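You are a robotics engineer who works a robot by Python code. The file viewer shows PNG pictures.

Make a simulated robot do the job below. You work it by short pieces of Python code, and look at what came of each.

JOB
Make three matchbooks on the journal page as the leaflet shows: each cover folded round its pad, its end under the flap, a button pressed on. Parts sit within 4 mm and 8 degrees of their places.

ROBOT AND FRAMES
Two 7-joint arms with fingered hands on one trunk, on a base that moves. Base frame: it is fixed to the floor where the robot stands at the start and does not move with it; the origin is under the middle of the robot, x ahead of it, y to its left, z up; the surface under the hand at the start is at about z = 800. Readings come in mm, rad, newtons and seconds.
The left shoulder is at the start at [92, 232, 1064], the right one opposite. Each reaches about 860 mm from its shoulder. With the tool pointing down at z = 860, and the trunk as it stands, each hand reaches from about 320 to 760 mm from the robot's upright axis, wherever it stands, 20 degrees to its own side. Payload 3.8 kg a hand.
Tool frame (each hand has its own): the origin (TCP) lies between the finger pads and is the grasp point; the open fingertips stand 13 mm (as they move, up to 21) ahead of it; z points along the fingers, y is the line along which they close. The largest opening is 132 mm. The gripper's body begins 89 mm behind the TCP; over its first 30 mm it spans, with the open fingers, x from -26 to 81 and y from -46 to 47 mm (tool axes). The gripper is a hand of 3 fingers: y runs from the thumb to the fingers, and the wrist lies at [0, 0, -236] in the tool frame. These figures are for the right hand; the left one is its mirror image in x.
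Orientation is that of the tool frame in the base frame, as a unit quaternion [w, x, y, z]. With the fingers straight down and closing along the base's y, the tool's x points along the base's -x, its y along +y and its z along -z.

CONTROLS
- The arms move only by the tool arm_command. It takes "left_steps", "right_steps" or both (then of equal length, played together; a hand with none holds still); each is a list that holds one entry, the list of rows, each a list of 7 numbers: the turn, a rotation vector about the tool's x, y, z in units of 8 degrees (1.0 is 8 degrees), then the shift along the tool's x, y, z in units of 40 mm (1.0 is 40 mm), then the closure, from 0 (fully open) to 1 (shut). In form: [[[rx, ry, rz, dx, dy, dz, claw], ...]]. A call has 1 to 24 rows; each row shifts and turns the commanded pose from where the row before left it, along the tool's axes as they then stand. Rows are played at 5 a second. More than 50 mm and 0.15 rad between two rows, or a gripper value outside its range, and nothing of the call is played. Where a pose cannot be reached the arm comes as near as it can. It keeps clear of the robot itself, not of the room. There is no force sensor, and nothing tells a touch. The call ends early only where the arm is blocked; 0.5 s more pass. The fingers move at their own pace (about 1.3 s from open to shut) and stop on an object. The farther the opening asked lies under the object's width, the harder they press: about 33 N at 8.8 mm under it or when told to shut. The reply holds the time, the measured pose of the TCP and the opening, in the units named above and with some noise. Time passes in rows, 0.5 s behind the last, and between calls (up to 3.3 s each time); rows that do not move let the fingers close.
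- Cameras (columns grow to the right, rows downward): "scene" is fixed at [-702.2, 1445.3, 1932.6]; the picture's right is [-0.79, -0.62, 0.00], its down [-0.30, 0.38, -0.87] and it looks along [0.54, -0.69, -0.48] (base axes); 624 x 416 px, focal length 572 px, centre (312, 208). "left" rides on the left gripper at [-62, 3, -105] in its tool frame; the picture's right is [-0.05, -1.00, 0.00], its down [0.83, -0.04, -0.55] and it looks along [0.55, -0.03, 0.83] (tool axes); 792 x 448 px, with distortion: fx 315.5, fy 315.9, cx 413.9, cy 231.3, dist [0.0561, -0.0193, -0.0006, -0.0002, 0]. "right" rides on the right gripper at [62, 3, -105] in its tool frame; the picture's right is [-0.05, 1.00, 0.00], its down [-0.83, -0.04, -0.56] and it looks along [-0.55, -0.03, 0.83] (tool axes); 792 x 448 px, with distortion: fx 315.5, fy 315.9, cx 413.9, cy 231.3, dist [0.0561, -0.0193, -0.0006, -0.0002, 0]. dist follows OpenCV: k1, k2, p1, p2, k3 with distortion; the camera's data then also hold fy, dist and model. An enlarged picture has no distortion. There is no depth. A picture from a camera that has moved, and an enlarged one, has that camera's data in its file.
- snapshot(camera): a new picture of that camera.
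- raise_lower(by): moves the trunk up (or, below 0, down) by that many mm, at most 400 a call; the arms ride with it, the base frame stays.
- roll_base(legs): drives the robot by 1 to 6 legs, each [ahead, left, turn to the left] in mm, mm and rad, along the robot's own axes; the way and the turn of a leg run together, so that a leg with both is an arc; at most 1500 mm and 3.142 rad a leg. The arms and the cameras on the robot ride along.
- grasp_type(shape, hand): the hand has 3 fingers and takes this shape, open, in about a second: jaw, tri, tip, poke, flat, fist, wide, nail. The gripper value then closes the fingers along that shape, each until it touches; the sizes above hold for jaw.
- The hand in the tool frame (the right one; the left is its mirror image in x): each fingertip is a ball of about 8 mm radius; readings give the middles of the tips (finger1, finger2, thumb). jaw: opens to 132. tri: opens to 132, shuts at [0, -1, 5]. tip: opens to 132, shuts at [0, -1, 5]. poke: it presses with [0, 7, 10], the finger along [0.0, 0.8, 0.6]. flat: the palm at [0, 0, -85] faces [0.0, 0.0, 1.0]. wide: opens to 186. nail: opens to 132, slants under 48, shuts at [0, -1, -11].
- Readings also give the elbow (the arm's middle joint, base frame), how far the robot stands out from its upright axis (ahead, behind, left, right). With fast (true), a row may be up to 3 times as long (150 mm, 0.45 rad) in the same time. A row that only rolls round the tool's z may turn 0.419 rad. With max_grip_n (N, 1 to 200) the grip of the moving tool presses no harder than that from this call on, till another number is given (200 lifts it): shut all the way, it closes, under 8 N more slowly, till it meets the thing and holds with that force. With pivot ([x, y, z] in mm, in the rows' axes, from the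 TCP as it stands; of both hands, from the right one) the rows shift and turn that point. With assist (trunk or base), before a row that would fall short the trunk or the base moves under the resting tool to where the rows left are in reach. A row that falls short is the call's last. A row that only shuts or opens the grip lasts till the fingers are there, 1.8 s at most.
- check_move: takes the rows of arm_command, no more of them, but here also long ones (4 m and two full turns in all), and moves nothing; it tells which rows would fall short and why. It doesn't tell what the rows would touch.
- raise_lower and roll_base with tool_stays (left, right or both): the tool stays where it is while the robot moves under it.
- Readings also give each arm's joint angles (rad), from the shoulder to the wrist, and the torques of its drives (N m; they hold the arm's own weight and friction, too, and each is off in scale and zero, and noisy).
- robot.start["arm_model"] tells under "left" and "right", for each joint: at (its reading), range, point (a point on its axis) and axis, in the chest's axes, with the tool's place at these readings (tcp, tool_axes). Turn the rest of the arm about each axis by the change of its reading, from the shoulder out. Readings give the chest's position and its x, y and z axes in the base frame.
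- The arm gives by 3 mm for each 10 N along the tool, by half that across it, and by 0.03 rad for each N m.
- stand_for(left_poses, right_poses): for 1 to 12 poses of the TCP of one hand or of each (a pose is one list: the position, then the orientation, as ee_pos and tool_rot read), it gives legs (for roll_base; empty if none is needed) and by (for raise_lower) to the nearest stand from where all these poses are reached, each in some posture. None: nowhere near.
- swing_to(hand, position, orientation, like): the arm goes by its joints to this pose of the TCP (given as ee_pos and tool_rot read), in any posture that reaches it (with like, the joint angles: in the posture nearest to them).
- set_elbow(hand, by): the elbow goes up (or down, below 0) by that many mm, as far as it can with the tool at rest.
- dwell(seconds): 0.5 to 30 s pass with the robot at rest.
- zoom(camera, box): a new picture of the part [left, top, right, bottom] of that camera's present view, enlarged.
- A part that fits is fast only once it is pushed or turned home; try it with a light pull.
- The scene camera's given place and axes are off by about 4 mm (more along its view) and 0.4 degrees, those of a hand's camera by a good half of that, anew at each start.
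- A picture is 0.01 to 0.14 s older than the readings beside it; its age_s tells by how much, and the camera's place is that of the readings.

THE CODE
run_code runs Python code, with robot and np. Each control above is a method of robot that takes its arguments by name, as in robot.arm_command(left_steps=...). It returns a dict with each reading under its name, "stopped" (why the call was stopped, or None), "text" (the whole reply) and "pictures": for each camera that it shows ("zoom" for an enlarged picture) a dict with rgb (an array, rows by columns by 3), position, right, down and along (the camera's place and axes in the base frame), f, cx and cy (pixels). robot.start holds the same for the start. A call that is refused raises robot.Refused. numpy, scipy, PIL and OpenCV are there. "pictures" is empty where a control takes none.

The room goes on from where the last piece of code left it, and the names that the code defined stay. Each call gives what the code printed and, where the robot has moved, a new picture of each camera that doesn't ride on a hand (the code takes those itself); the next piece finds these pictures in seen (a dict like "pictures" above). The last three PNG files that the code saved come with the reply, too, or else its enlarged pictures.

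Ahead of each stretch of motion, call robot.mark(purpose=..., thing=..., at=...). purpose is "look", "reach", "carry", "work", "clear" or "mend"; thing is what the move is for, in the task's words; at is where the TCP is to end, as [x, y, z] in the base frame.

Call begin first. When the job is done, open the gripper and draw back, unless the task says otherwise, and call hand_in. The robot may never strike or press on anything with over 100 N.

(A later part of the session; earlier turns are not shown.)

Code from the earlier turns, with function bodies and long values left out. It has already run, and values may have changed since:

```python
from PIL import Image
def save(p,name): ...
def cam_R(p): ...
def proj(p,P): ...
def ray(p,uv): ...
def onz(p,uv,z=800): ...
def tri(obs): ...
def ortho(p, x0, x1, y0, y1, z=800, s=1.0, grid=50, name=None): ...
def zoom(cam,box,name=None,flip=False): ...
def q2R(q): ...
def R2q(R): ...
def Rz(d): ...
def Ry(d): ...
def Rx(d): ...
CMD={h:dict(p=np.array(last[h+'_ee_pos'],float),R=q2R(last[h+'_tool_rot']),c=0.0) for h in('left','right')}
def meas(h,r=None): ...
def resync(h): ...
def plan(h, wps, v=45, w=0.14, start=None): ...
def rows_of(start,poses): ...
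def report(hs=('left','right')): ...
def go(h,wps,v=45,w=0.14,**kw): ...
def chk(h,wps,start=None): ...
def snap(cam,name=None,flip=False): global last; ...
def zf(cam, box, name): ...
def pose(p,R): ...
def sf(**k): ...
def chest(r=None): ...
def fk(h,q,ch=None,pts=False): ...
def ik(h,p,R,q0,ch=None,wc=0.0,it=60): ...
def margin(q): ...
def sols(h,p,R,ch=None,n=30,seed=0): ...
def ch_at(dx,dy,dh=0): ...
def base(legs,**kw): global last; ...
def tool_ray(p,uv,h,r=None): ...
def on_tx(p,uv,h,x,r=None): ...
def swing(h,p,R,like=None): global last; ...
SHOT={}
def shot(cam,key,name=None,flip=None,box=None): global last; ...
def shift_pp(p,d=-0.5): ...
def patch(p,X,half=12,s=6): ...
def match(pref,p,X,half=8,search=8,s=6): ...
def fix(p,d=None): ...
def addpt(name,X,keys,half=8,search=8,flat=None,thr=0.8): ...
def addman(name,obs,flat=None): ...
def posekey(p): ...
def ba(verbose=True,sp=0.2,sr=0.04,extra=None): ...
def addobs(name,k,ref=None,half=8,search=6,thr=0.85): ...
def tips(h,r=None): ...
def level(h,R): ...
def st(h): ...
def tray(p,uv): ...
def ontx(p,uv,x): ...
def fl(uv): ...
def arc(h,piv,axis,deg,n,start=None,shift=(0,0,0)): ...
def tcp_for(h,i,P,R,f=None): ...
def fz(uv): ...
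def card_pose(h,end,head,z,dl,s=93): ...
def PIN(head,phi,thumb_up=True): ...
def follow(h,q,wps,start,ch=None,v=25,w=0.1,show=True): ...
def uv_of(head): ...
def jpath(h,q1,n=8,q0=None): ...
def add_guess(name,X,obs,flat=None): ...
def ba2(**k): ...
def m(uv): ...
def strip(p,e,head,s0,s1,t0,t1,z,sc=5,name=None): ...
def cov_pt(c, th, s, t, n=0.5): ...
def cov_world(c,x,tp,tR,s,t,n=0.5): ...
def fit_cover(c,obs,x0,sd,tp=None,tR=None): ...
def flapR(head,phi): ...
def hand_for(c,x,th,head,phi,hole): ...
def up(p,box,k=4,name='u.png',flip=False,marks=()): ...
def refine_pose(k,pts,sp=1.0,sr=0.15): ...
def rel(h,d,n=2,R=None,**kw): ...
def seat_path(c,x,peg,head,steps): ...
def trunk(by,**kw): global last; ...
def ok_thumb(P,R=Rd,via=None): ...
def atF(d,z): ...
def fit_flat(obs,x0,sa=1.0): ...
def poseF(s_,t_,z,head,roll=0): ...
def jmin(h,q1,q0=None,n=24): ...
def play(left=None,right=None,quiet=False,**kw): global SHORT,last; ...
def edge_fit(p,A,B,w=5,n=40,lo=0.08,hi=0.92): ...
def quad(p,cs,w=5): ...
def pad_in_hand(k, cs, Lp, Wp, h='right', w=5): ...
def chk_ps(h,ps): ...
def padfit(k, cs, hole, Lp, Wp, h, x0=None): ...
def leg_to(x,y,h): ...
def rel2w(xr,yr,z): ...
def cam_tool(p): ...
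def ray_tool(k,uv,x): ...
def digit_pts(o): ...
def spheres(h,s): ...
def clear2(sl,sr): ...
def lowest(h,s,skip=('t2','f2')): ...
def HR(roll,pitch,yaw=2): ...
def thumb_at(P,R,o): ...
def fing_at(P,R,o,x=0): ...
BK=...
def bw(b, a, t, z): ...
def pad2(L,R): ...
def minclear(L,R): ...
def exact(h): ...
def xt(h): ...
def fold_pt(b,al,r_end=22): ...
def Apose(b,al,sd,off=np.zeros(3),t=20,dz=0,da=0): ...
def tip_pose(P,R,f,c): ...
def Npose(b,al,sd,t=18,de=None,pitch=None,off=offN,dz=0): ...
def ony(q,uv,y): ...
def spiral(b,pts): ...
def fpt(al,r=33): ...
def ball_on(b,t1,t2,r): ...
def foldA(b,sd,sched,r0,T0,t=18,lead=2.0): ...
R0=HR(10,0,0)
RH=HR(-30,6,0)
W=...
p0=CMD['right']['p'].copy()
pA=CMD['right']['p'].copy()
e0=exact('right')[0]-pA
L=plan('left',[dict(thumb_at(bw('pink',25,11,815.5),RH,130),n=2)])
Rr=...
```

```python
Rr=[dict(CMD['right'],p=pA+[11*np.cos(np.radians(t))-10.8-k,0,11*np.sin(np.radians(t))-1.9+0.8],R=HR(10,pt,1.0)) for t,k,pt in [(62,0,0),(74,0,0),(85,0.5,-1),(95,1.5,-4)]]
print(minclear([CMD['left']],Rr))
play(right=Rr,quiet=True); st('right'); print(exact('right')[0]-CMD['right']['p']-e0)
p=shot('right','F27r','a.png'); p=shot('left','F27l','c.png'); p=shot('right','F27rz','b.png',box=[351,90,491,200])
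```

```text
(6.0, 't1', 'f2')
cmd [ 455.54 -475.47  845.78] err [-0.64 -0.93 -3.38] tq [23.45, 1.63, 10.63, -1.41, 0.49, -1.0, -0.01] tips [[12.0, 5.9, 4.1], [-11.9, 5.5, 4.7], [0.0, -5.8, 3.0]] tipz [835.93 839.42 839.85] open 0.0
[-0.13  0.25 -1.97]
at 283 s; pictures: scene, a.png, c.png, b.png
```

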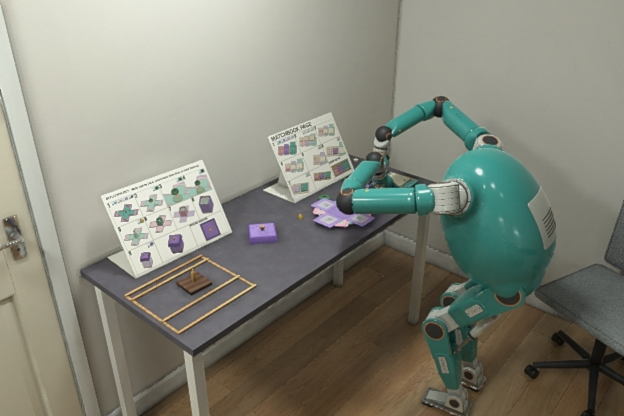

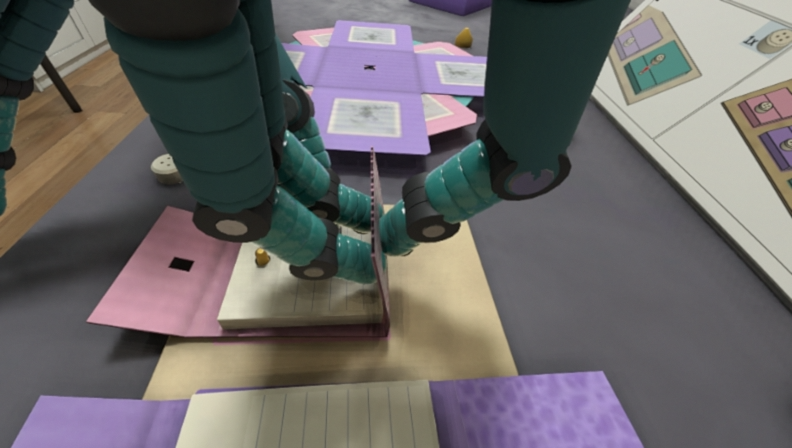

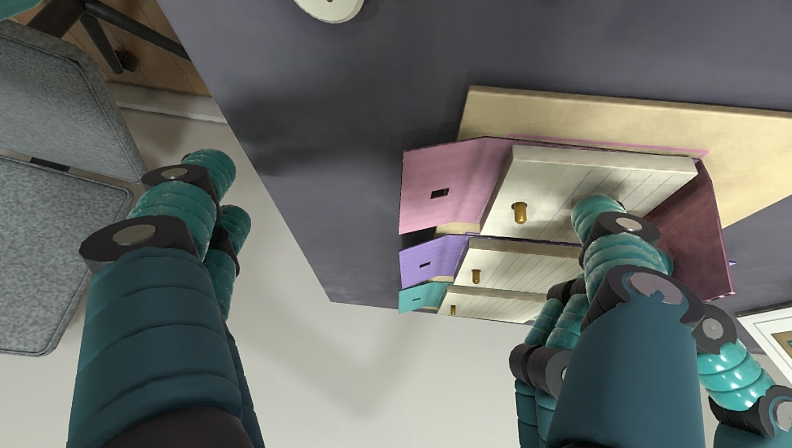

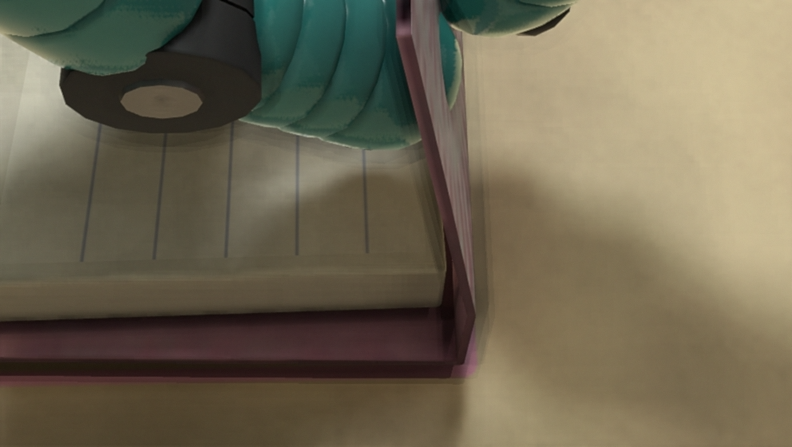

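```python
robot.mark(purpose='work',thing='long end of the pink cover (fold it over the pad)',at=bw('pink',-35,-22,845).round(0).tolist())
def aboutC2(b,T,r,lead=0):
    a,z=ball_on(b,88,T-88,r); return a-lead*np.sin(np.radians(T)),z+lead*np.cos(np.radians(T))
s1=thumb_at(bw('pink',63,-8,840),HR(10,0,0.5),8)
hold=thumb_at(bw('pink',8,22,818.5),HR(-18,2,0),130)
L=[CMD['left']]*2+plan('left',[dict(thumb_at(bw('pink',24,13,829),RH,130),n=2),dict(hold,p=hold['p']+[0,0,10],n=2),dict(hold,n=2)])
Rr=plan('right',[dict(s1,n=2)])
print(minclear(L,Rr))
play(left=L,right=Rr,quiet=True); st('right'); print(xt('right'))
p=shot('right','F28r','a.png'); p=shot('left','F28l','c.png'); p=shot('right','F28rz','b.png',box=[331,90,491,280])
```

```text
(2.5, 't2', 'f2')
cmd [ 453.51 -478.41  843.94] err [-1.11  0.61 -1.04] tq [20.06, 2.62, 7.37, -1.48, 0.05, -0.15, 0.03] tips [[11.9, 10.7, 3.6], [-12.6, 9.9, 4.7], [-1.0, -11.0, 3.2]] tipz [837.24 840.44 839.96] open 8.0
[[ 440.78 -490.06  837.29]
 [ 441.44 -465.74  840.48]
 [ 462.4  -477.31  839.99]]
at 285 s; pictures: scene, a.png, c.png, b.png
```

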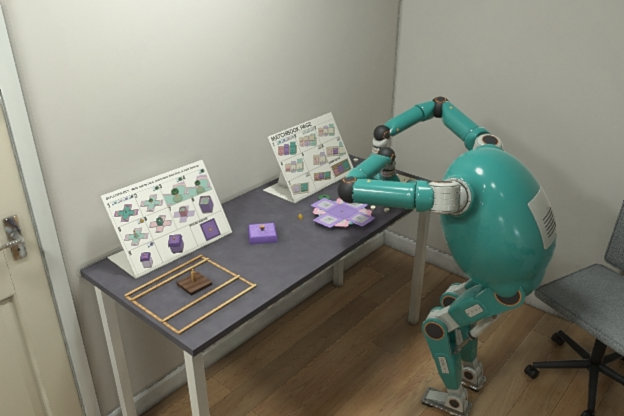

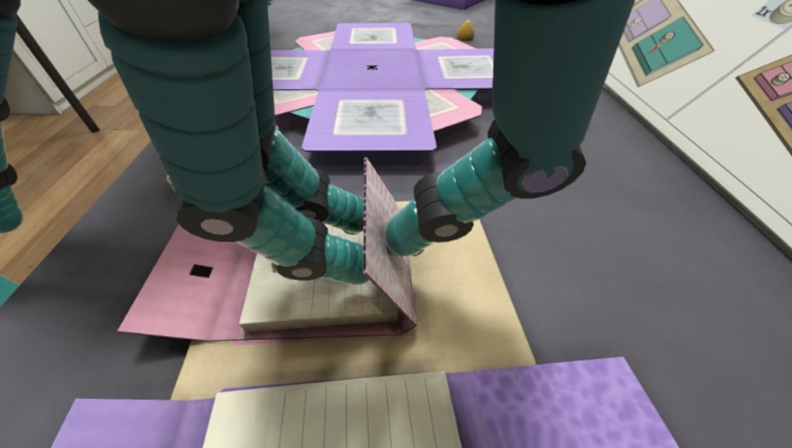

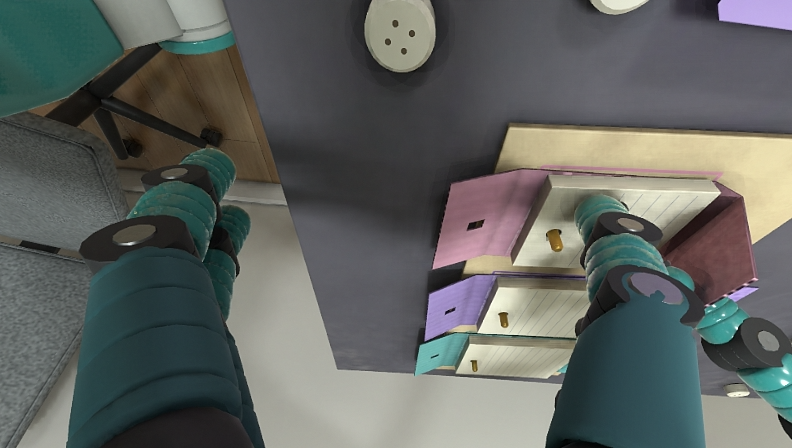

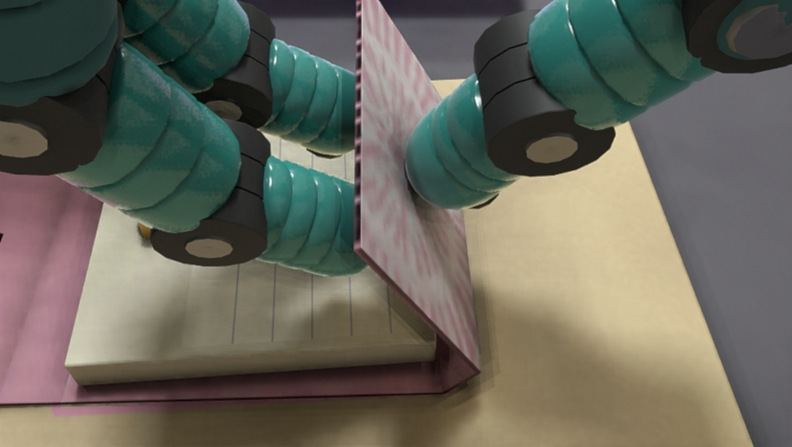

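```python
pts=[(60,840.5,-10,16,2,11),(60,841,-12,30,4,12),(59,841,-14,45,6,14),(58,841.5,-16,60,8,16),(57,842,-17,75,10,18),(55,842.5,-18,90,12,20),(51,843,-19,104,14,21),(46,842.5,-19,114,15,22)]
Rr=[thumb_at(bw('pink',a,t,z),HR(ro,pi_,0.5),o) for a,z,t,o,pi_,ro in pts]
for i in range(len(Rr)-1): Rr[i]['c']=(Rr[i]['c']+Rr[i+1]['c'])/2
print(minclear([CMD['left']],Rr))
play(right=Rr,quiet=True,max_grip_n=200); st('right'); print(xt('right')[2])
p=shot('right','F29r','a.png'); p=shot('right','F29rz','b.png',box=[161,120,331,290])
```

```text
(11.5, 't1', 'f2')
cmd [ 386.72 -490.65  863.16] err [-1.52  1.35 -0.56] tq [17.19, 2.47, 7.84, -1.11, 0.38, -0.27, 0.0] tips [[11.8, 64.3, 6.2], [-12.1, 64.0, 5.6], [0.1, -65.6, 3.7]] tipz [869.22 878.41 842.44] open 106.7
[ 445.42 -488.44  842.38]
at 288 s; pictures: scene, a.png, b.png
```

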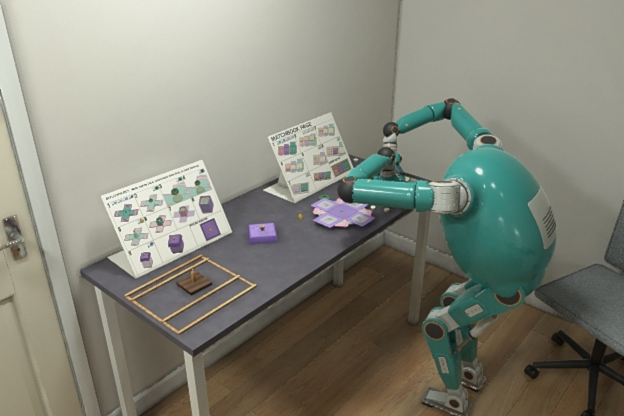

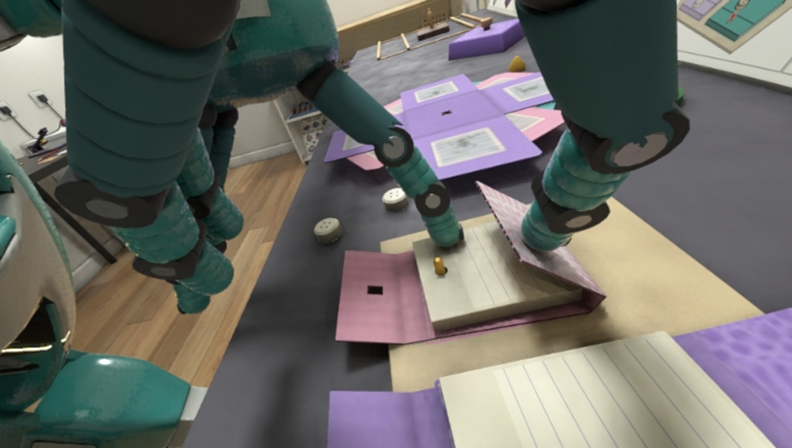

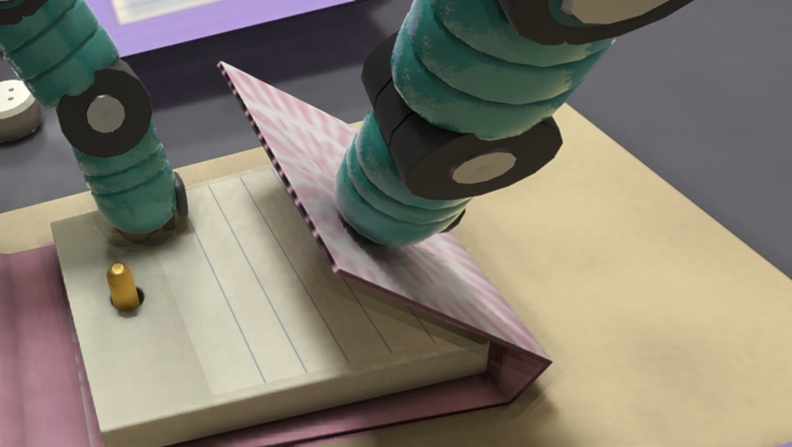

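```python
def angles(k,c1,c2,e,hd=-2.0,f=fz):
    q=fix(SHOT[k]); P=onz(q,f(c1),807.2); n=np.array([-np.sin(np.radians(hd)),np.cos(np.radians(hd)),0]); u=np.array([n[1],-n[0],0]); o=np.array(q['position'])
    def hit(uv): d=ray(q,f(uv)); return o+d*((P-o)@n)/(d@n)
    A=hit(c2)-P; B=hit(e)-hit(c2)
    t1=np.degrees(np.arctan2(A[2],A@u)); T=np.degrees(np.arctan2(B[2],B@u))
    print(k,'C1',P.round(1),'spine %.1f mm at %.0f, panel %.1f mm at %.0f, outer %.0f'%(np.linalg.norm(A),t1,np.linalg.norm(B),T,T-t1))
angles('F17rz',(530,385),(590,362),(422,258),1)
angles('F19rz',(585,387),(649,362),(408,292),0)
angles('F21rz',(588,350),(657,315),(360,293))
angles('F22rz',(337,372),(400,369),(569,257))
angles('F28rz',(441,394),(480,372),(358,247))
angles('F29rz',(510,403),(551,362),(338,272))
Image.fromarray(SHOT['ph_purple']['rgb']).save('a.png'); Image.fromarray(SHOT['pink_hover']['rgb']).save('b.png')
```

```text
F17rz C1 [ 458.4 -502.6  807.2] spine 9.6 mm at 15, panel 42.9 mm at 124, outer 108
F19rz C1 [ 456.4 -506.1  807.2] spine 9.3 mm at 17, panel 43.6 mm at 142, outer 125
F21rz C1 [ 459.1 -507.9  807.2] spine 9.8 mm at 35, panel 43.1 mm at 161, outer 127
F22rz C1 [ 457.1 -506.2  807.2] spine 9.4 mm at 8, panel 42.3 mm at 65, outer 58
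F28rz C1 [ 458.6 -505.5  807.2] spine 10.6 mm at 54, panel 42.4 mm at 117, outer 63
F29rz C1 [ 457.  -505.8  807.2] spine 10.0 mm at 58, panel 41.7 mm at 137, outer 79
at 288 s; pictures: a.png, b.png
```

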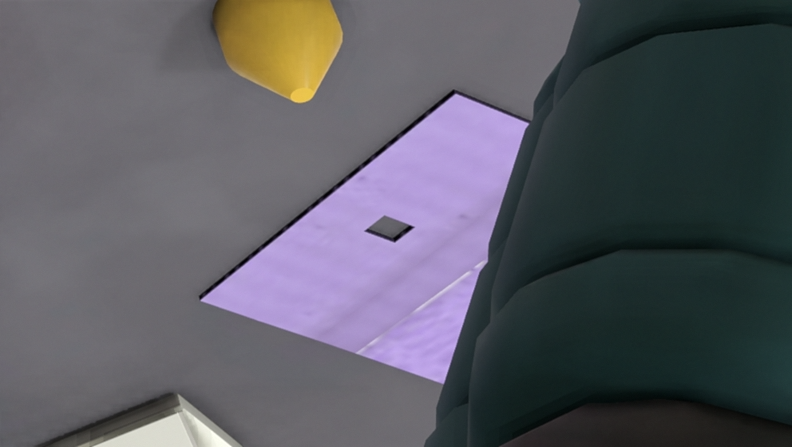

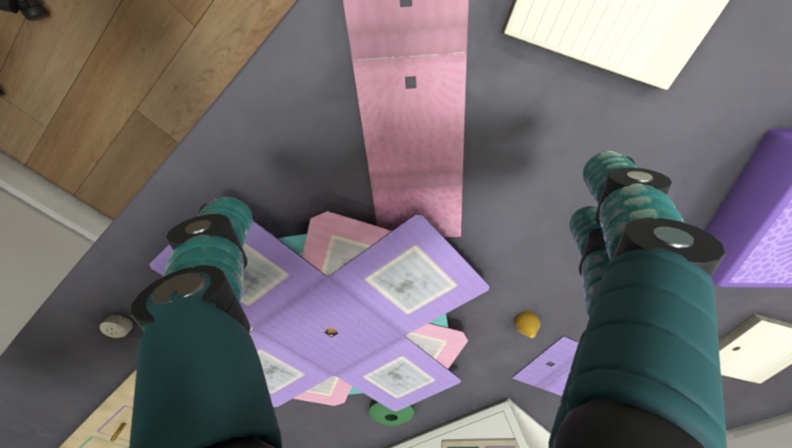

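```python
angles('F27rz',(457,362),(473,315),(403,30))
robot.mark(purpose='work',thing='spine of the pink cover (press it square against the pad)',at=bw('pink',-15,-10,833).round(0).tolist())
RB2=HR(-25,3,0); RS=HR(6,11,0)
hold=thumb_at(bw('pink',-1,21,819),RB2,130)
L=[CMD['left']]*2+plan('left',[dict(p=CMD['left']['p']+[0,0,7],n=1),dict(hold,p=hold['p']+[0,0,7],n=1),dict(hold,n=2)])
Rr=[thumb_at(bw('pink',a,t,z),HR(ro,pi_,0),o) for a,z,t,o,pi_,ro in [(56,843,-18,120,14,19),(67,837,-16,126,13,15),(74,828,-13,130,12,10),(76,820,-11,130,11,6),(75,815,-10,130,11,6),(71,814.8,-10,130,11,6),(66,815,-10,130,11,6),(61,815.3,-10,130,11,6),(57.5,815.5,-10,130,11,6)]]
print(minclear(L,Rr))
if minclear(L,Rr)[0]>3:
    play(left=L,right=Rr,quiet=True); st('right'); print(xt('right')[2]); st('left')
    p=shot('right','F30r','a.png'); p=shot('right','F30rz','b.png',box=[191,100,391,280]); p=shot('left','F30l','c.png')
```

```text
F27rz C1 [ 458.7 -504.3  807.2] spine 10.8 mm at 86, panel 45.6 mm at 101, outer 15
(29.0, 'body', 'f0')
cmd [ 389.12 -480.02  833.52] err [ 0.58 -1.28  1.18] tq [17.11, 1.55, 5.8, -0.1, 1.04, 0.34, 0.12] tips [[11.3, 73.1, 6.3], [-11.1, 72.9, 4.7], [0.2, -77.6, 3.5]] tipz [840.66 844.47 817.17] open 131.3
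[ 465.1  -480.18  817.77]
cmd [ 328.79 -446.91  826.49] err [-1.29  0.41  2.51] tq [10.24, 3.8, 3.3, -0.65, 0.08, 0.19, 0.22] tips [[-10.8, 73.9, 4.6], [11.7, 73.2, 4.8], [0.3, -75.2, 2.9]] tipz [822.93 832.37 823.75] open 130.4
at 290 s; pictures: scene, a.png, b.png, c.png
```

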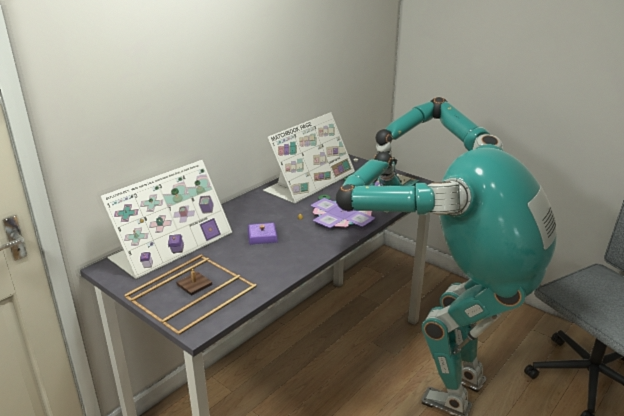

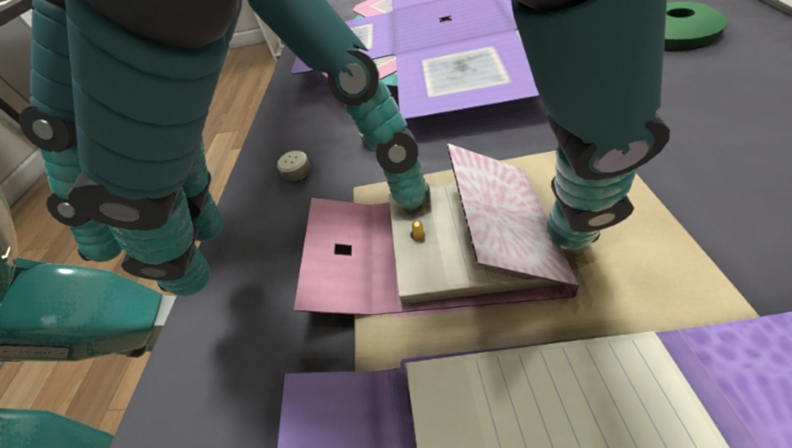

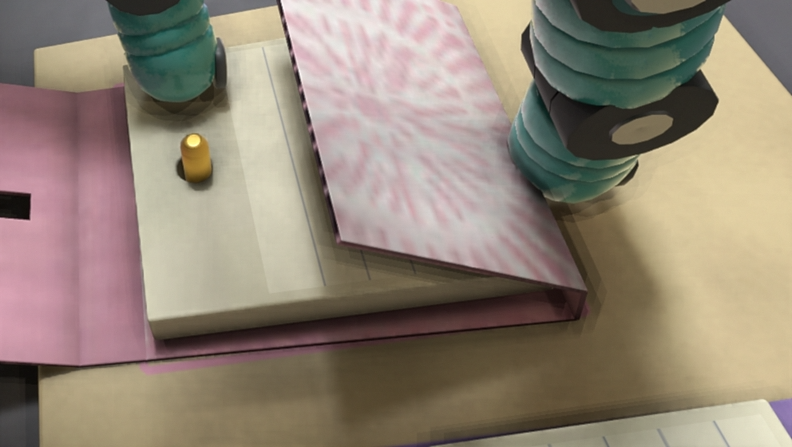

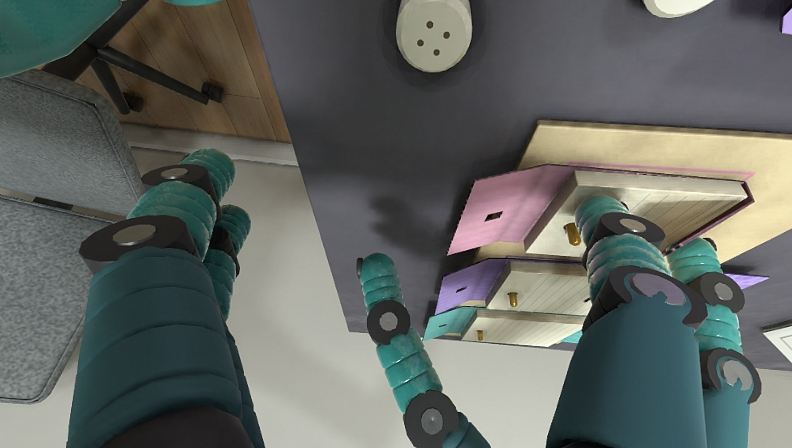

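```python
angles('F30rz',(579,320),(586,292),(339,241))
rel('right',[-4.2,0,0],n=3); print(xt('right')[2])
p=shot('right','F31r','a.png'); p=shot('right','F31rz','b.png',box=[171,100,371,280]); p=shot('left','F31l','c.png')
```

```text
F30rz C1 [ 459.  -505.1  807.2] spine 9.9 mm at 99, panel 42.8 mm at 148, outer 49
right asked [-4.2  0.   0. ] got [-1.9  0.8 -0.5] now [ 387.8 -480.5  834.2] q [2.24, 1.08, -1.7, 1.89, -1.15, 1.23, 1.25] tq [15.96, 0.08, 5.83, 1.26, 2.13, 0.56, 0.0]
[ 464.37 -481.17  817.46]
at 291 s; pictures: scene, a.png, b.png, c.png
```

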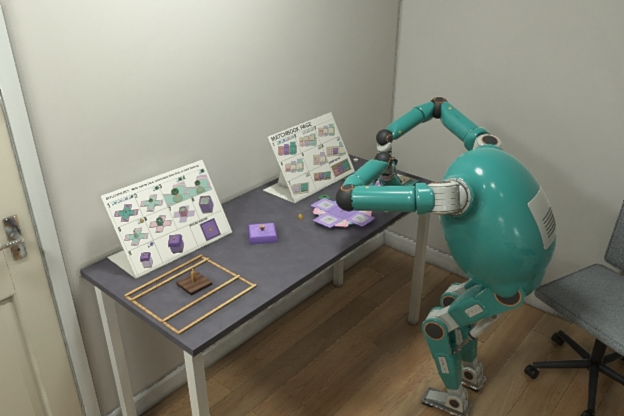

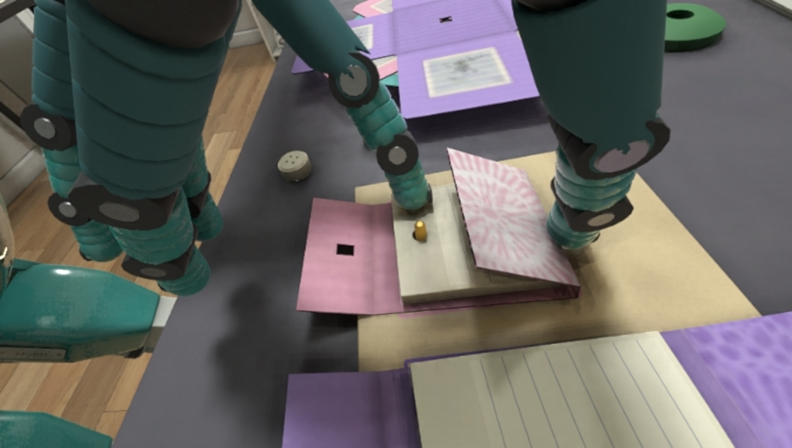

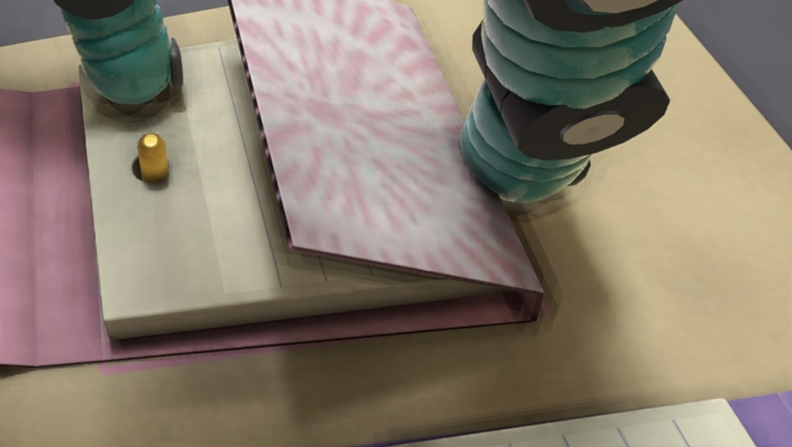

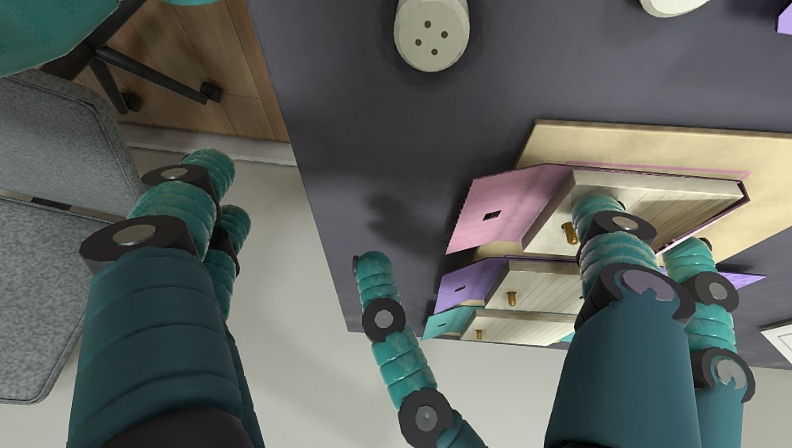

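```python
def onflap(t3,t4,r,off=8.4):
    # ball centre on the flap's outer face (a from the peg, z); flap points to the robot at 0 deg
    a=np.radians(t3); T=np.radians(t3+t4)
    return np.array([-12.5-(12*np.cos(a)+r*np.cos(T)+off*np.sin(T)),807.2+12*np.sin(a)+r*np.sin(T)-off*np.cos(T)])
RAh=HR(24,16,20)
holdA=thumb_at(bw('pink',30,-19,826),RAh,124)
fl0=[(-66,811.5,60,-20),(-58,812,58,-20),(-52,817,52,-18),(-46,823,44,-14),(-39,828,32,-8),(-33.5,830,16,-2),(-32.5,830,2,0)]
for a,z,o,pt in fl0:
    s=fing_at(bw('pink',a,13,z),HR(-5,pt,-1),o); print(a,z,clear2(s,holdA),(s['p']+s['R'].apply([0,-o/2-9,4])-bw('pink',0,0,0)).round(0))
s=fing_at(bw('pink',-19,13,842),HR(-5,5,-1),2); print(clear2(s,holdA))
for T,o,pt in [(110,30,-8),(135,50,-18),(160,60,-20),(183,60,-20)]:
    a,z=onflap(88,T-88,19); s=fing_at(bw('pink',a,25,z),HR(0,pt,-1),o); print(T,round(a),round(z),clear2(s,holdA),(s['p']+s['R'].apply([0,-o/2-9,4])-bw('pink',0,0,0)).round(0))
holdF=thumb_at(bw('pink',7,-24,828),HR(32,10,20),124); print(clear2(s,holdF),lowest('right',holdF))
for yw in (0,-30,-90,30):
    bt=dict(p=bw('pink',0,0,827),R=HR(0,0,yw),c=1-18/132); print(yw,clear2(bt,holdF),clear2(dict(bt,c=1-32/132),holdF))
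print(chk_ps('right',plan('right',[holdA,holdF])))
```

```text
-66 811.5 (25.1, 't2', 't2') [  6.  12. 839.]
-58 812 (21.8, 't2', 't2') [ 12.  12. 839.]
-52 817 (21.6, 't2', 't2') [ 13.  12. 839.]
-46 823 (21.7, 't2', 't2') [ 13.  12. 839.]
-39 828 (22.7, 't2', 't2') [  9.  12. 836.]
-33.5 830 (19.4, 'box', 'box') [ -1.  13. 832.]
-32.5 830 (20.1, 'box', 'box') [-14.  13. 831.]
(8.8, 'box', 'box')
110 -14 840 (13.0, 'box', 'box') [ 32.  24. 847.]
135 -5 839 (16.3, 'box', 'box') [ 58.  24. 860.]
160 2 834 (12.9, 'box', 'box') [ 74.  24. 861.]
183 6 827 (12.0, 'box', 'box') [ 78.  24. 854.]
(20.9, 'f2', 't2') (835.0, 't1')
0 (10.9, 't2', 't2') (12.6, 'box', 'body')
-30 (0.8, 't2', 't2') (1.8, 't1', 't1')
-90 (-8.9, 't2', 't2') (-8.9, 't2', 't2')
30 (1.6, 'f2', 't2') (6.7, 'f2', 't2')
every row is in reach
right fingertips at the last pose, as now bent (base frame): [[278.0, -551.0, 845.0], [274.0, -531.0, 858.0], [416.0, -492.0, 828.0]]
at 291 s; pictures: scene
```

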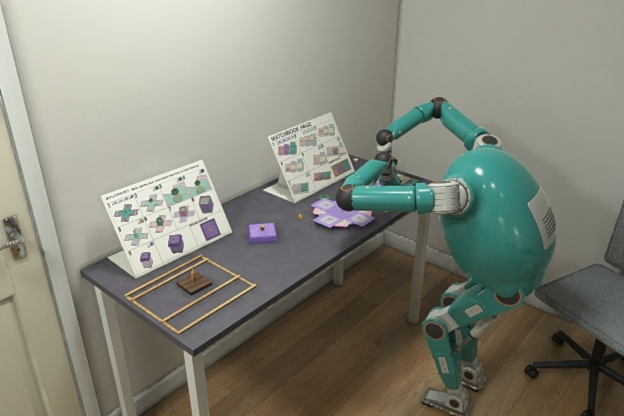

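```python
robot.mark(purpose='work',thing='long end of the pink cover (press it flat on the pad)',at=bw('pink',-34,-42,842).round(0).tolist())
Rr=[thumb_at(bw('pink',a,t,z),HR(ro,pi_,yw),o) for a,z,t,o,pi_,ro,yw in [(64,817,-10,130,11,6,0),(70,826,-12,129,12,9,3),(66,838,-14,128,13,12,6),(55,845,-16,127,14,15,9),(44,844,-18,126,15,18,12),(36,839,-19,125,16,21,15),(31.5,833,-19,124,16,24,18),(29.5,827.5,-19,124,16,24,20),(28,823,-19,124,16,24,20),(27,819.5,-19,124,16,24,20)]]
sF=fing_at(bw('pink',-66,13,811.5),HR(-3,-20,-1),60)
L=[CMD['left']]+plan('left',[dict(p=CMD['left']['p']+[-4,3,14],n=2),dict(fing_at(bw('pink',-92,26,824),HR(-8,-18,-1),62),n=5),dict(sF,n=3)])
print(minclear(L,Rr))
if minclear(L,Rr)[0]>3:
    play(left=L,right=Rr,quiet=True); st('right'); print(xt('right')[2]); print(xt('left'))
    p=shot('right','F32r','a.png'); p=shot('right','F32rz','b.png',box=[111,120,361,300]); p=shot('left','F32l','c.png')
```

```text
(25.7, 't2', 't2')
cmd [ 367.87 -513.13  842.58] err [ 1.03 -0.37  5.42] tq [11.89, 1.17, 3.23, -0.35, 0.09, 0.29, 0.28] tips [[11.4, 69.8, 6.0], [-12.7, 69.5, 5.0], [0.2, -72.1, 4.4]] tipz [855.64 865.96 826.01] open 125.0
[ 432.86 -488.54  825.82]
[[ 339.77 -443.91  809.83]
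 [ 337.47 -467.33  810.62]
 [ 409.83 -456.73  838.63]]
at 295 s; pictures: scene, a.png, b.png, c.png
```

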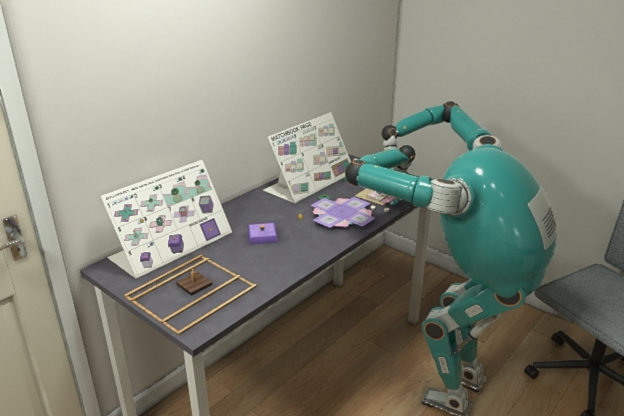

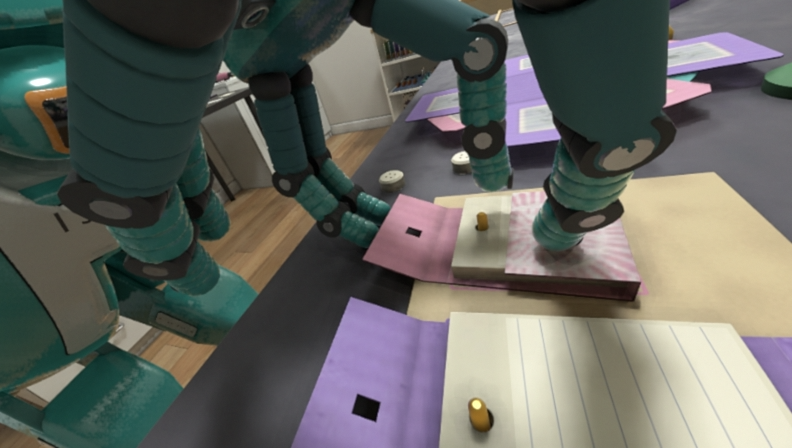

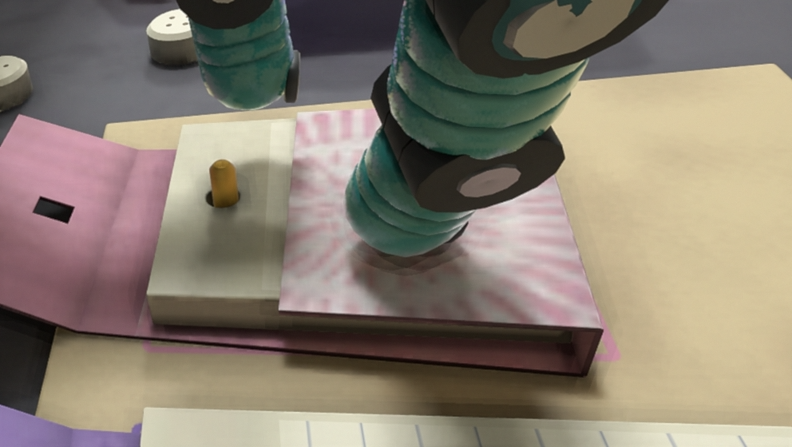

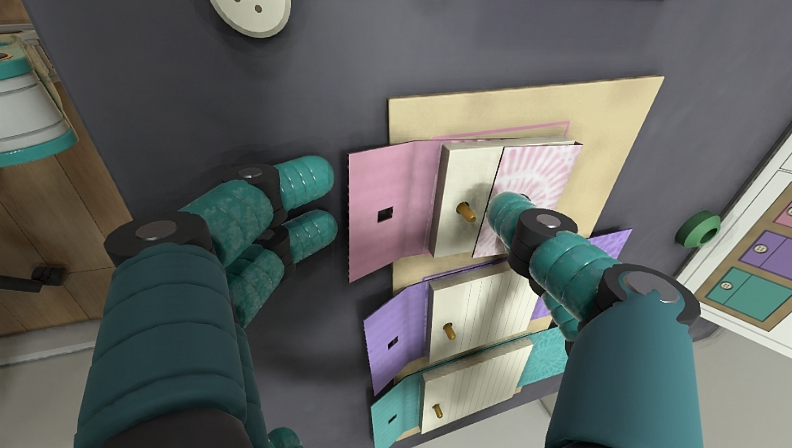

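```python
q=fix(SHOT['F32rz']); A=onz(q,fz((78,331)),807); B=onz(q,fz((586,375)),807); print(A,B,np.degrees(np.arctan2((B-A)[1],(B-A)[0])))
print('peg',onz(q,fz((222,163)),824.2),'panel tip',onz(q,fz((280,311)),816),'pad corner',onz(q,fz((148,294)),815))
q=fix(SHOT['F32l']); print('left: flap end',onz(q,(348,154),820.5),onz(q,(348,283),820.5),'peg',onz(q,(471,217),824.2),'C4',onz(q,(416,141),807.5),'C1',onz(q,(574,137),807.5),'outline',onz(q,(569,122),806.7),onz(q,(435,137),806.7))
```

```text
[ 376.39 -501.    807.  ] [ 454.96 -508.06  807.  ] -5.129879796249428
peg [ 403.88 -471.99  824.2 ] panel tip [ 413.3 -504.2  816. ] pad corner [ 390.84 -499.1   815.  ]
left: flap end [ 351.43 -434.03  820.5 ] [ 345.94 -495.8   820.5 ] peg [ 403.08 -468.37  824.2 ] C4 [ 381.47 -437.29  807.5 ] C1 [ 465.33 -444.22  807.5 ] outline [ 459.74 -436.66  806.7 ] [ 390.24 -436.77  806.7 ]
at 295 s; pictures: none, as the robot has not moved
```

```python
robot.mark(purpose='work',thing='pink matchbook (turn it back into its outline)',at=(CMD['right']['p']+[3,4,0]).round(0).tolist())
p0=CMD['right']['p'].copy()
go('right',[dict(p=p0+[1.5,0,4.2],n=2),dict(p=p0+[3.5,4.6,4.2],n=3)],quiet=True); st('right'); print(xt('right')[2])
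p=shot('right','F33rz','b.png',box=[111,120,361,300]); p=shot('left','F33l','c.png')
```

```text
cmd [ 371.37 -508.53  846.78] err [-0.47 -0.27  2.92] tq [15.72, 1.31, 5.99, -0.84, 0.31, -0.16, 0.03] tips [[11.4, 69.8, 6.0], [-12.7, 69.5, 5.0], [-0.5, -69.0, 4.3]] tipz [858.65 868.91 827.62] open 123.7
[ 431.45 -484.46  826.74]
at 296 s; pictures: scene, b.png, c.png
```

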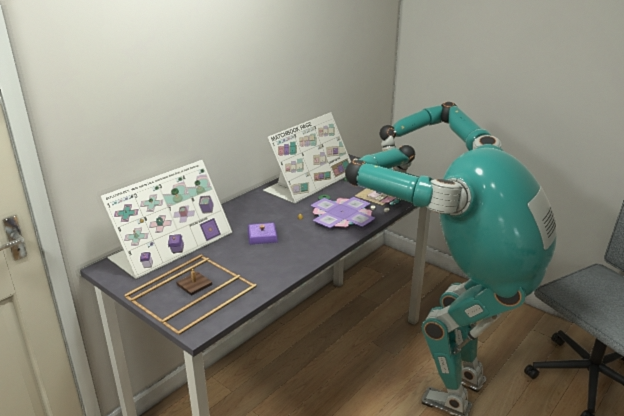

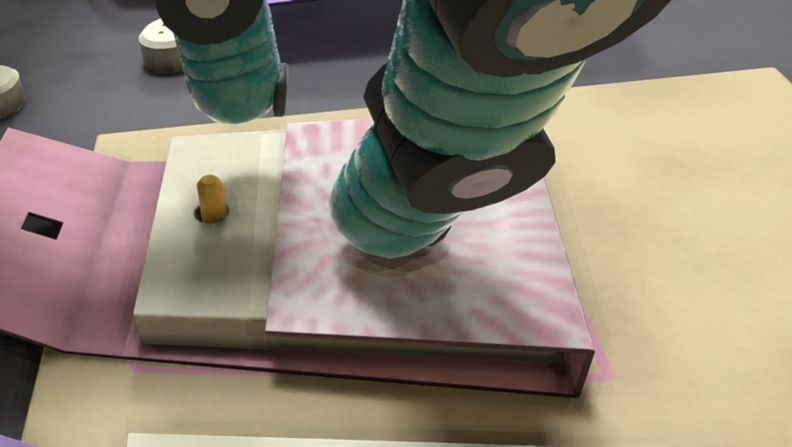

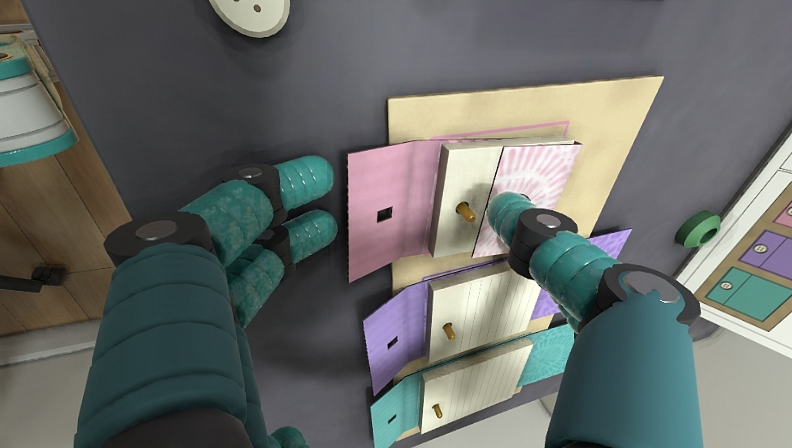

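```python
robot.mark(purpose='work',thing='flap of the pink cover (fold it onto the peg)',at=bw('pink',-24,11,835).round(0).tolist())
BK['pink']['hd']=-5.0; BK['pink']['peg']=np.array([403.0,-469.8])
fl0=[(-58,812,58,-20),(-52,816,52,-18),(-47,821,45,-15),(-42,825,37,-11),(-37,828,28,-7),(-33,829.5,18,-3),(-31.5,830,10,0)]
L=[fing_at(bw('pink',a,10,z),HR(-3,pt,-4),o) for a,z,o,pt in fl0]
for i in range(len(L)-1): L[i]['c']=(L[i]['c']+L[i+1]['c'])/2
fin=dict(p=bw('pink',-23.5,10,835),R=HR(-3,0,-4),c=1.0)
L+=[fin,fin]
print(minclear(L,[CMD['right']]))
play(left=L,quiet=True,max_grip_n=20); st('left'); print(xt('left'))
p=shot('right','F34rz','b.png',box=[231,130,481,310]); p=shot('left','F34l','c.png')
```

```text
(9.3, 'box', 'box')
cmd [ 380.46 -457.79  835.  ] err [-1.06 -0.21 -1.  ] tq [13.88, 4.15, 5.09, -0.47, -0.35, -0.12, 0.01] tips [[-12.0, 9.4, 2.0], [11.9, 9.1, 2.5], [-0.2, -5.1, -1.9]] tipz [831.35 832.03 835.92] open 15.9
[[ 370.36 -443.76  832.13]
 [ 368.95 -467.61  832.79]
 [ 383.98 -456.36  836.65]]
at 299 s; pictures: scene, b.png, c.png
```

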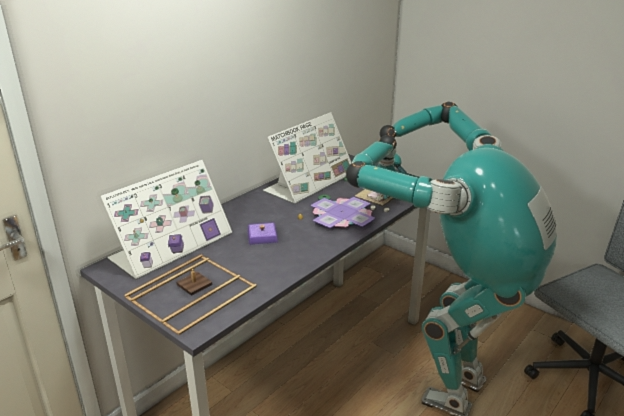

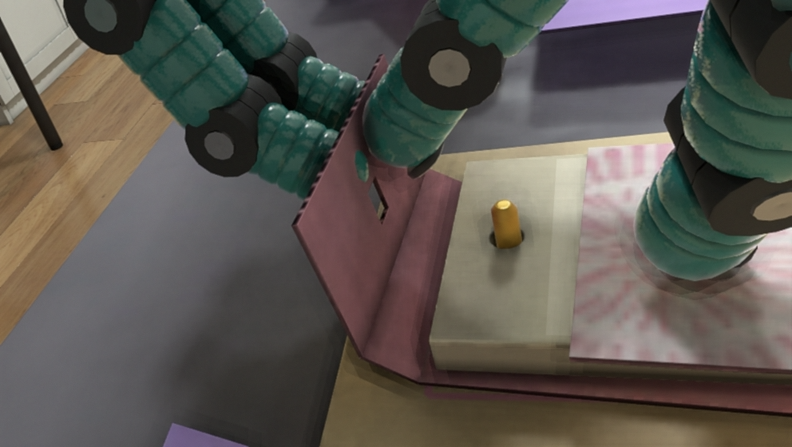

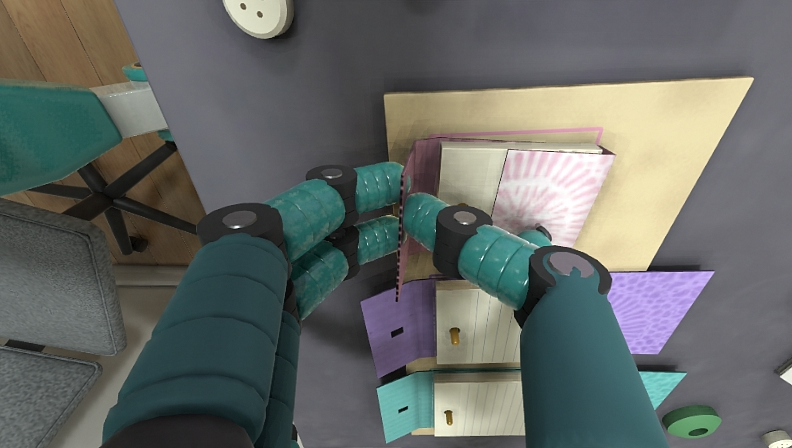

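```python
angles('F34rz',(418,382),(361,355),(294,224),-5)
ps=arc('left',bw('pink',0,0,830),[0,0,1],6.5,4,shift=(0,0,1.0))
play(left=ps,quiet=True); st('left'); print(xt('left'))
p=shot('right','F35rz','b.png',box=[151,120,481,310]); p=shot('left','F35l','c.png')
```

```text
F34rz C1 [ 387.2 -500.   807.2] spine 11.5 mm at 147, panel 31.7 mm at 98, outer -49
cmd [ 379.25 -460.42  836.  ] err [-0.25  1.72 -0.2 ] tq [14.09, 2.54, 5.79, -0.57, -0.36, -0.87, 0.08] tips [[-11.8, 6.7, 3.8], [12.3, 9.0, 3.6], [-0.2, -4.3, -0.7]] tipz [831.44 832.83 836.48] open 8.0
[[ 371.94 -445.02  830.73]
 [ 370.57 -469.14  832.17]
 [ 383.39 -455.94  835.75]]
at 300 s; pictures: scene, b.png, c.png
```

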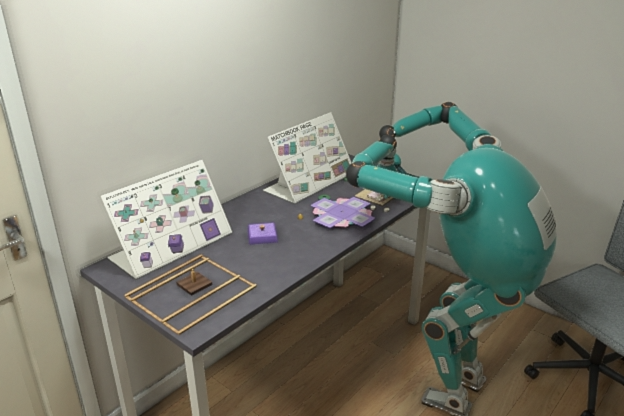

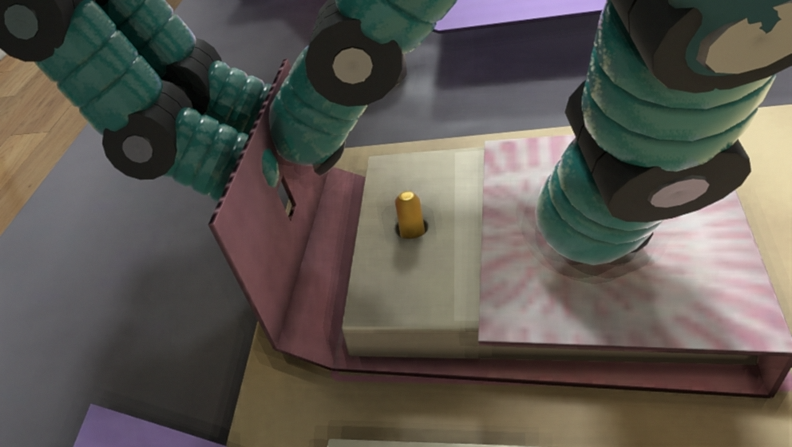

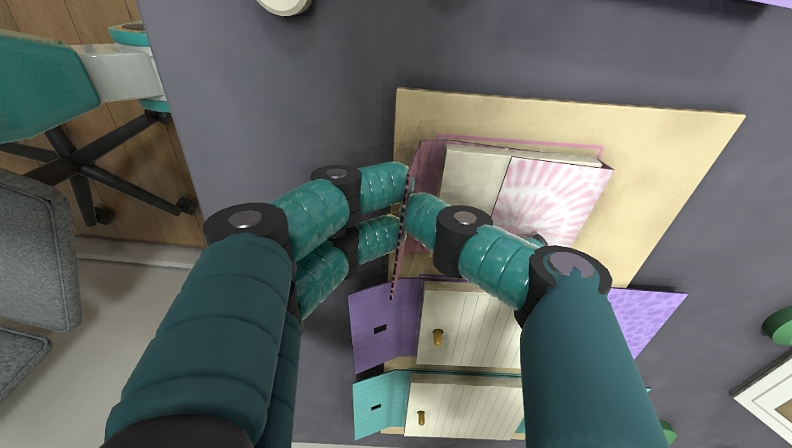

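```python
pB=CMD['left']['p'].copy()
hardA=dict(CMD['right'],p=CMD['right']['p']+[-1,-1,-3.5])
L=[]
for i,t in enumerate((45,60,75,90,100)):
    k=(i+1)/5
    L.append(dict(CMD['left'],p=pB+[12*(np.cos(np.radians(35))-np.cos(np.radians(t)))+3*k,1.5*k,12*(np.sin(np.radians(min(t,90)))-np.sin(np.radians(35)))],R=HR(-3,4*k,2.5-5*k)))
print(minclear(L,[hardA]))
play(left=L,right=[hardA],quiet=True); st('left'); print(xt('left'))
p=shot('right','F36rz','b.png',box=[151,120,481,310]); p=shot('left','F36l','c.png')
```

```text
(-1.4, 'box', 'box')
cmd [ 394.16 -458.92  841.12] err [-1.66  0.92 -0.52] tq [12.53, 4.46, 4.26, -0.8, -0.64, -0.12, -0.01] tips [[-11.8, 7.7, 3.5], [11.8, 7.4, 2.8], [0.5, -5.3, -0.4]] tipz [837.09 838.9  840.65] open 7.5
[[ 385.23 -446.    838.03]
 [ 384.64 -469.53  839.88]
 [ 397.97 -458.66  841.63]]
at 302 s; pictures: scene, b.png, c.png
```

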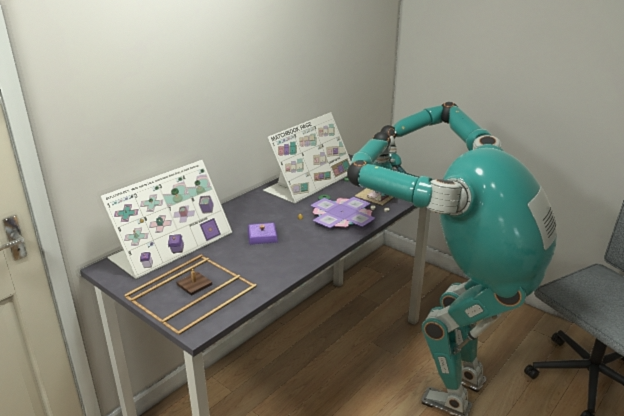

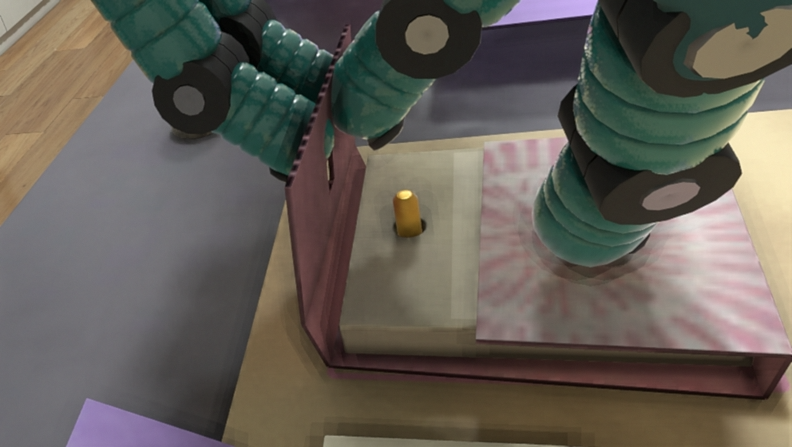

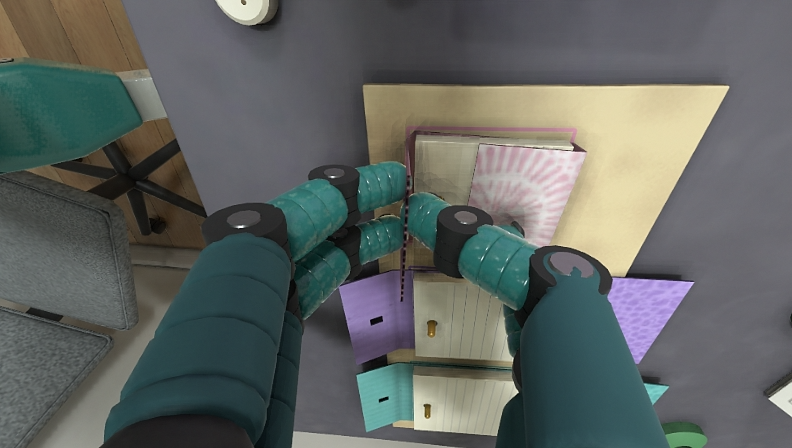

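```python
angles('F36rz',(328,367),(303,318),(287,182),-4)
BK['pink']['hd']=-4.0
pts=[(-17,838.5,13,14,-2),(-15,839,18,26,-7),(-12,839.5,22,38,-12),(-8,839.5,24,48,-16),(-3.5,838.5,24.5,56,-19),(0.5,836,24.5,58,-20)]
L=[fing_at(bw('pink',a,t,z),HR(-2,pt,-3),o) for a,z,t,o,pt in pts]
for i in range(len(L)-1): L[i]['c']=(L[i]['c']+L[i+1]['c'])/2
mc=minclear(L,[CMD['right']]); print(mc)
if mc[0]>2:
    play(left=L,quiet=True,max_grip_n=200); st('left'); print(xt('left')-bw('pink',0,0,0))
    p=shot('right','F37rz','b.png',box=[221,130,431,300]); p=shot('left','F37l','c.png')
```

```text
F36rz C1 [ 389.3 -503.7  807.2] spine 13.1 mm at 101, panel 30.9 mm at 84, outer -17
(2.4, 'box', 'box')
cmd [ 438.23 -446.95  853.35] err [-0.33  0.95  0.15] tq [12.95, 3.2, 5.2, -0.64, -0.36, -0.15, -0.05] tips [[-11.6, 36.4, 5.0], [12.0, 45.6, 4.3], [0.1, -36.7, 4.7]] tipz [835.96 834.26 861.65] open 60.6
[[  3.03  38.33 835.85]
 [ -7.27  15.24 834.19]
 [ 70.84  23.39 861.52]]
at 304 s; pictures: scene, b.png, c.png
```

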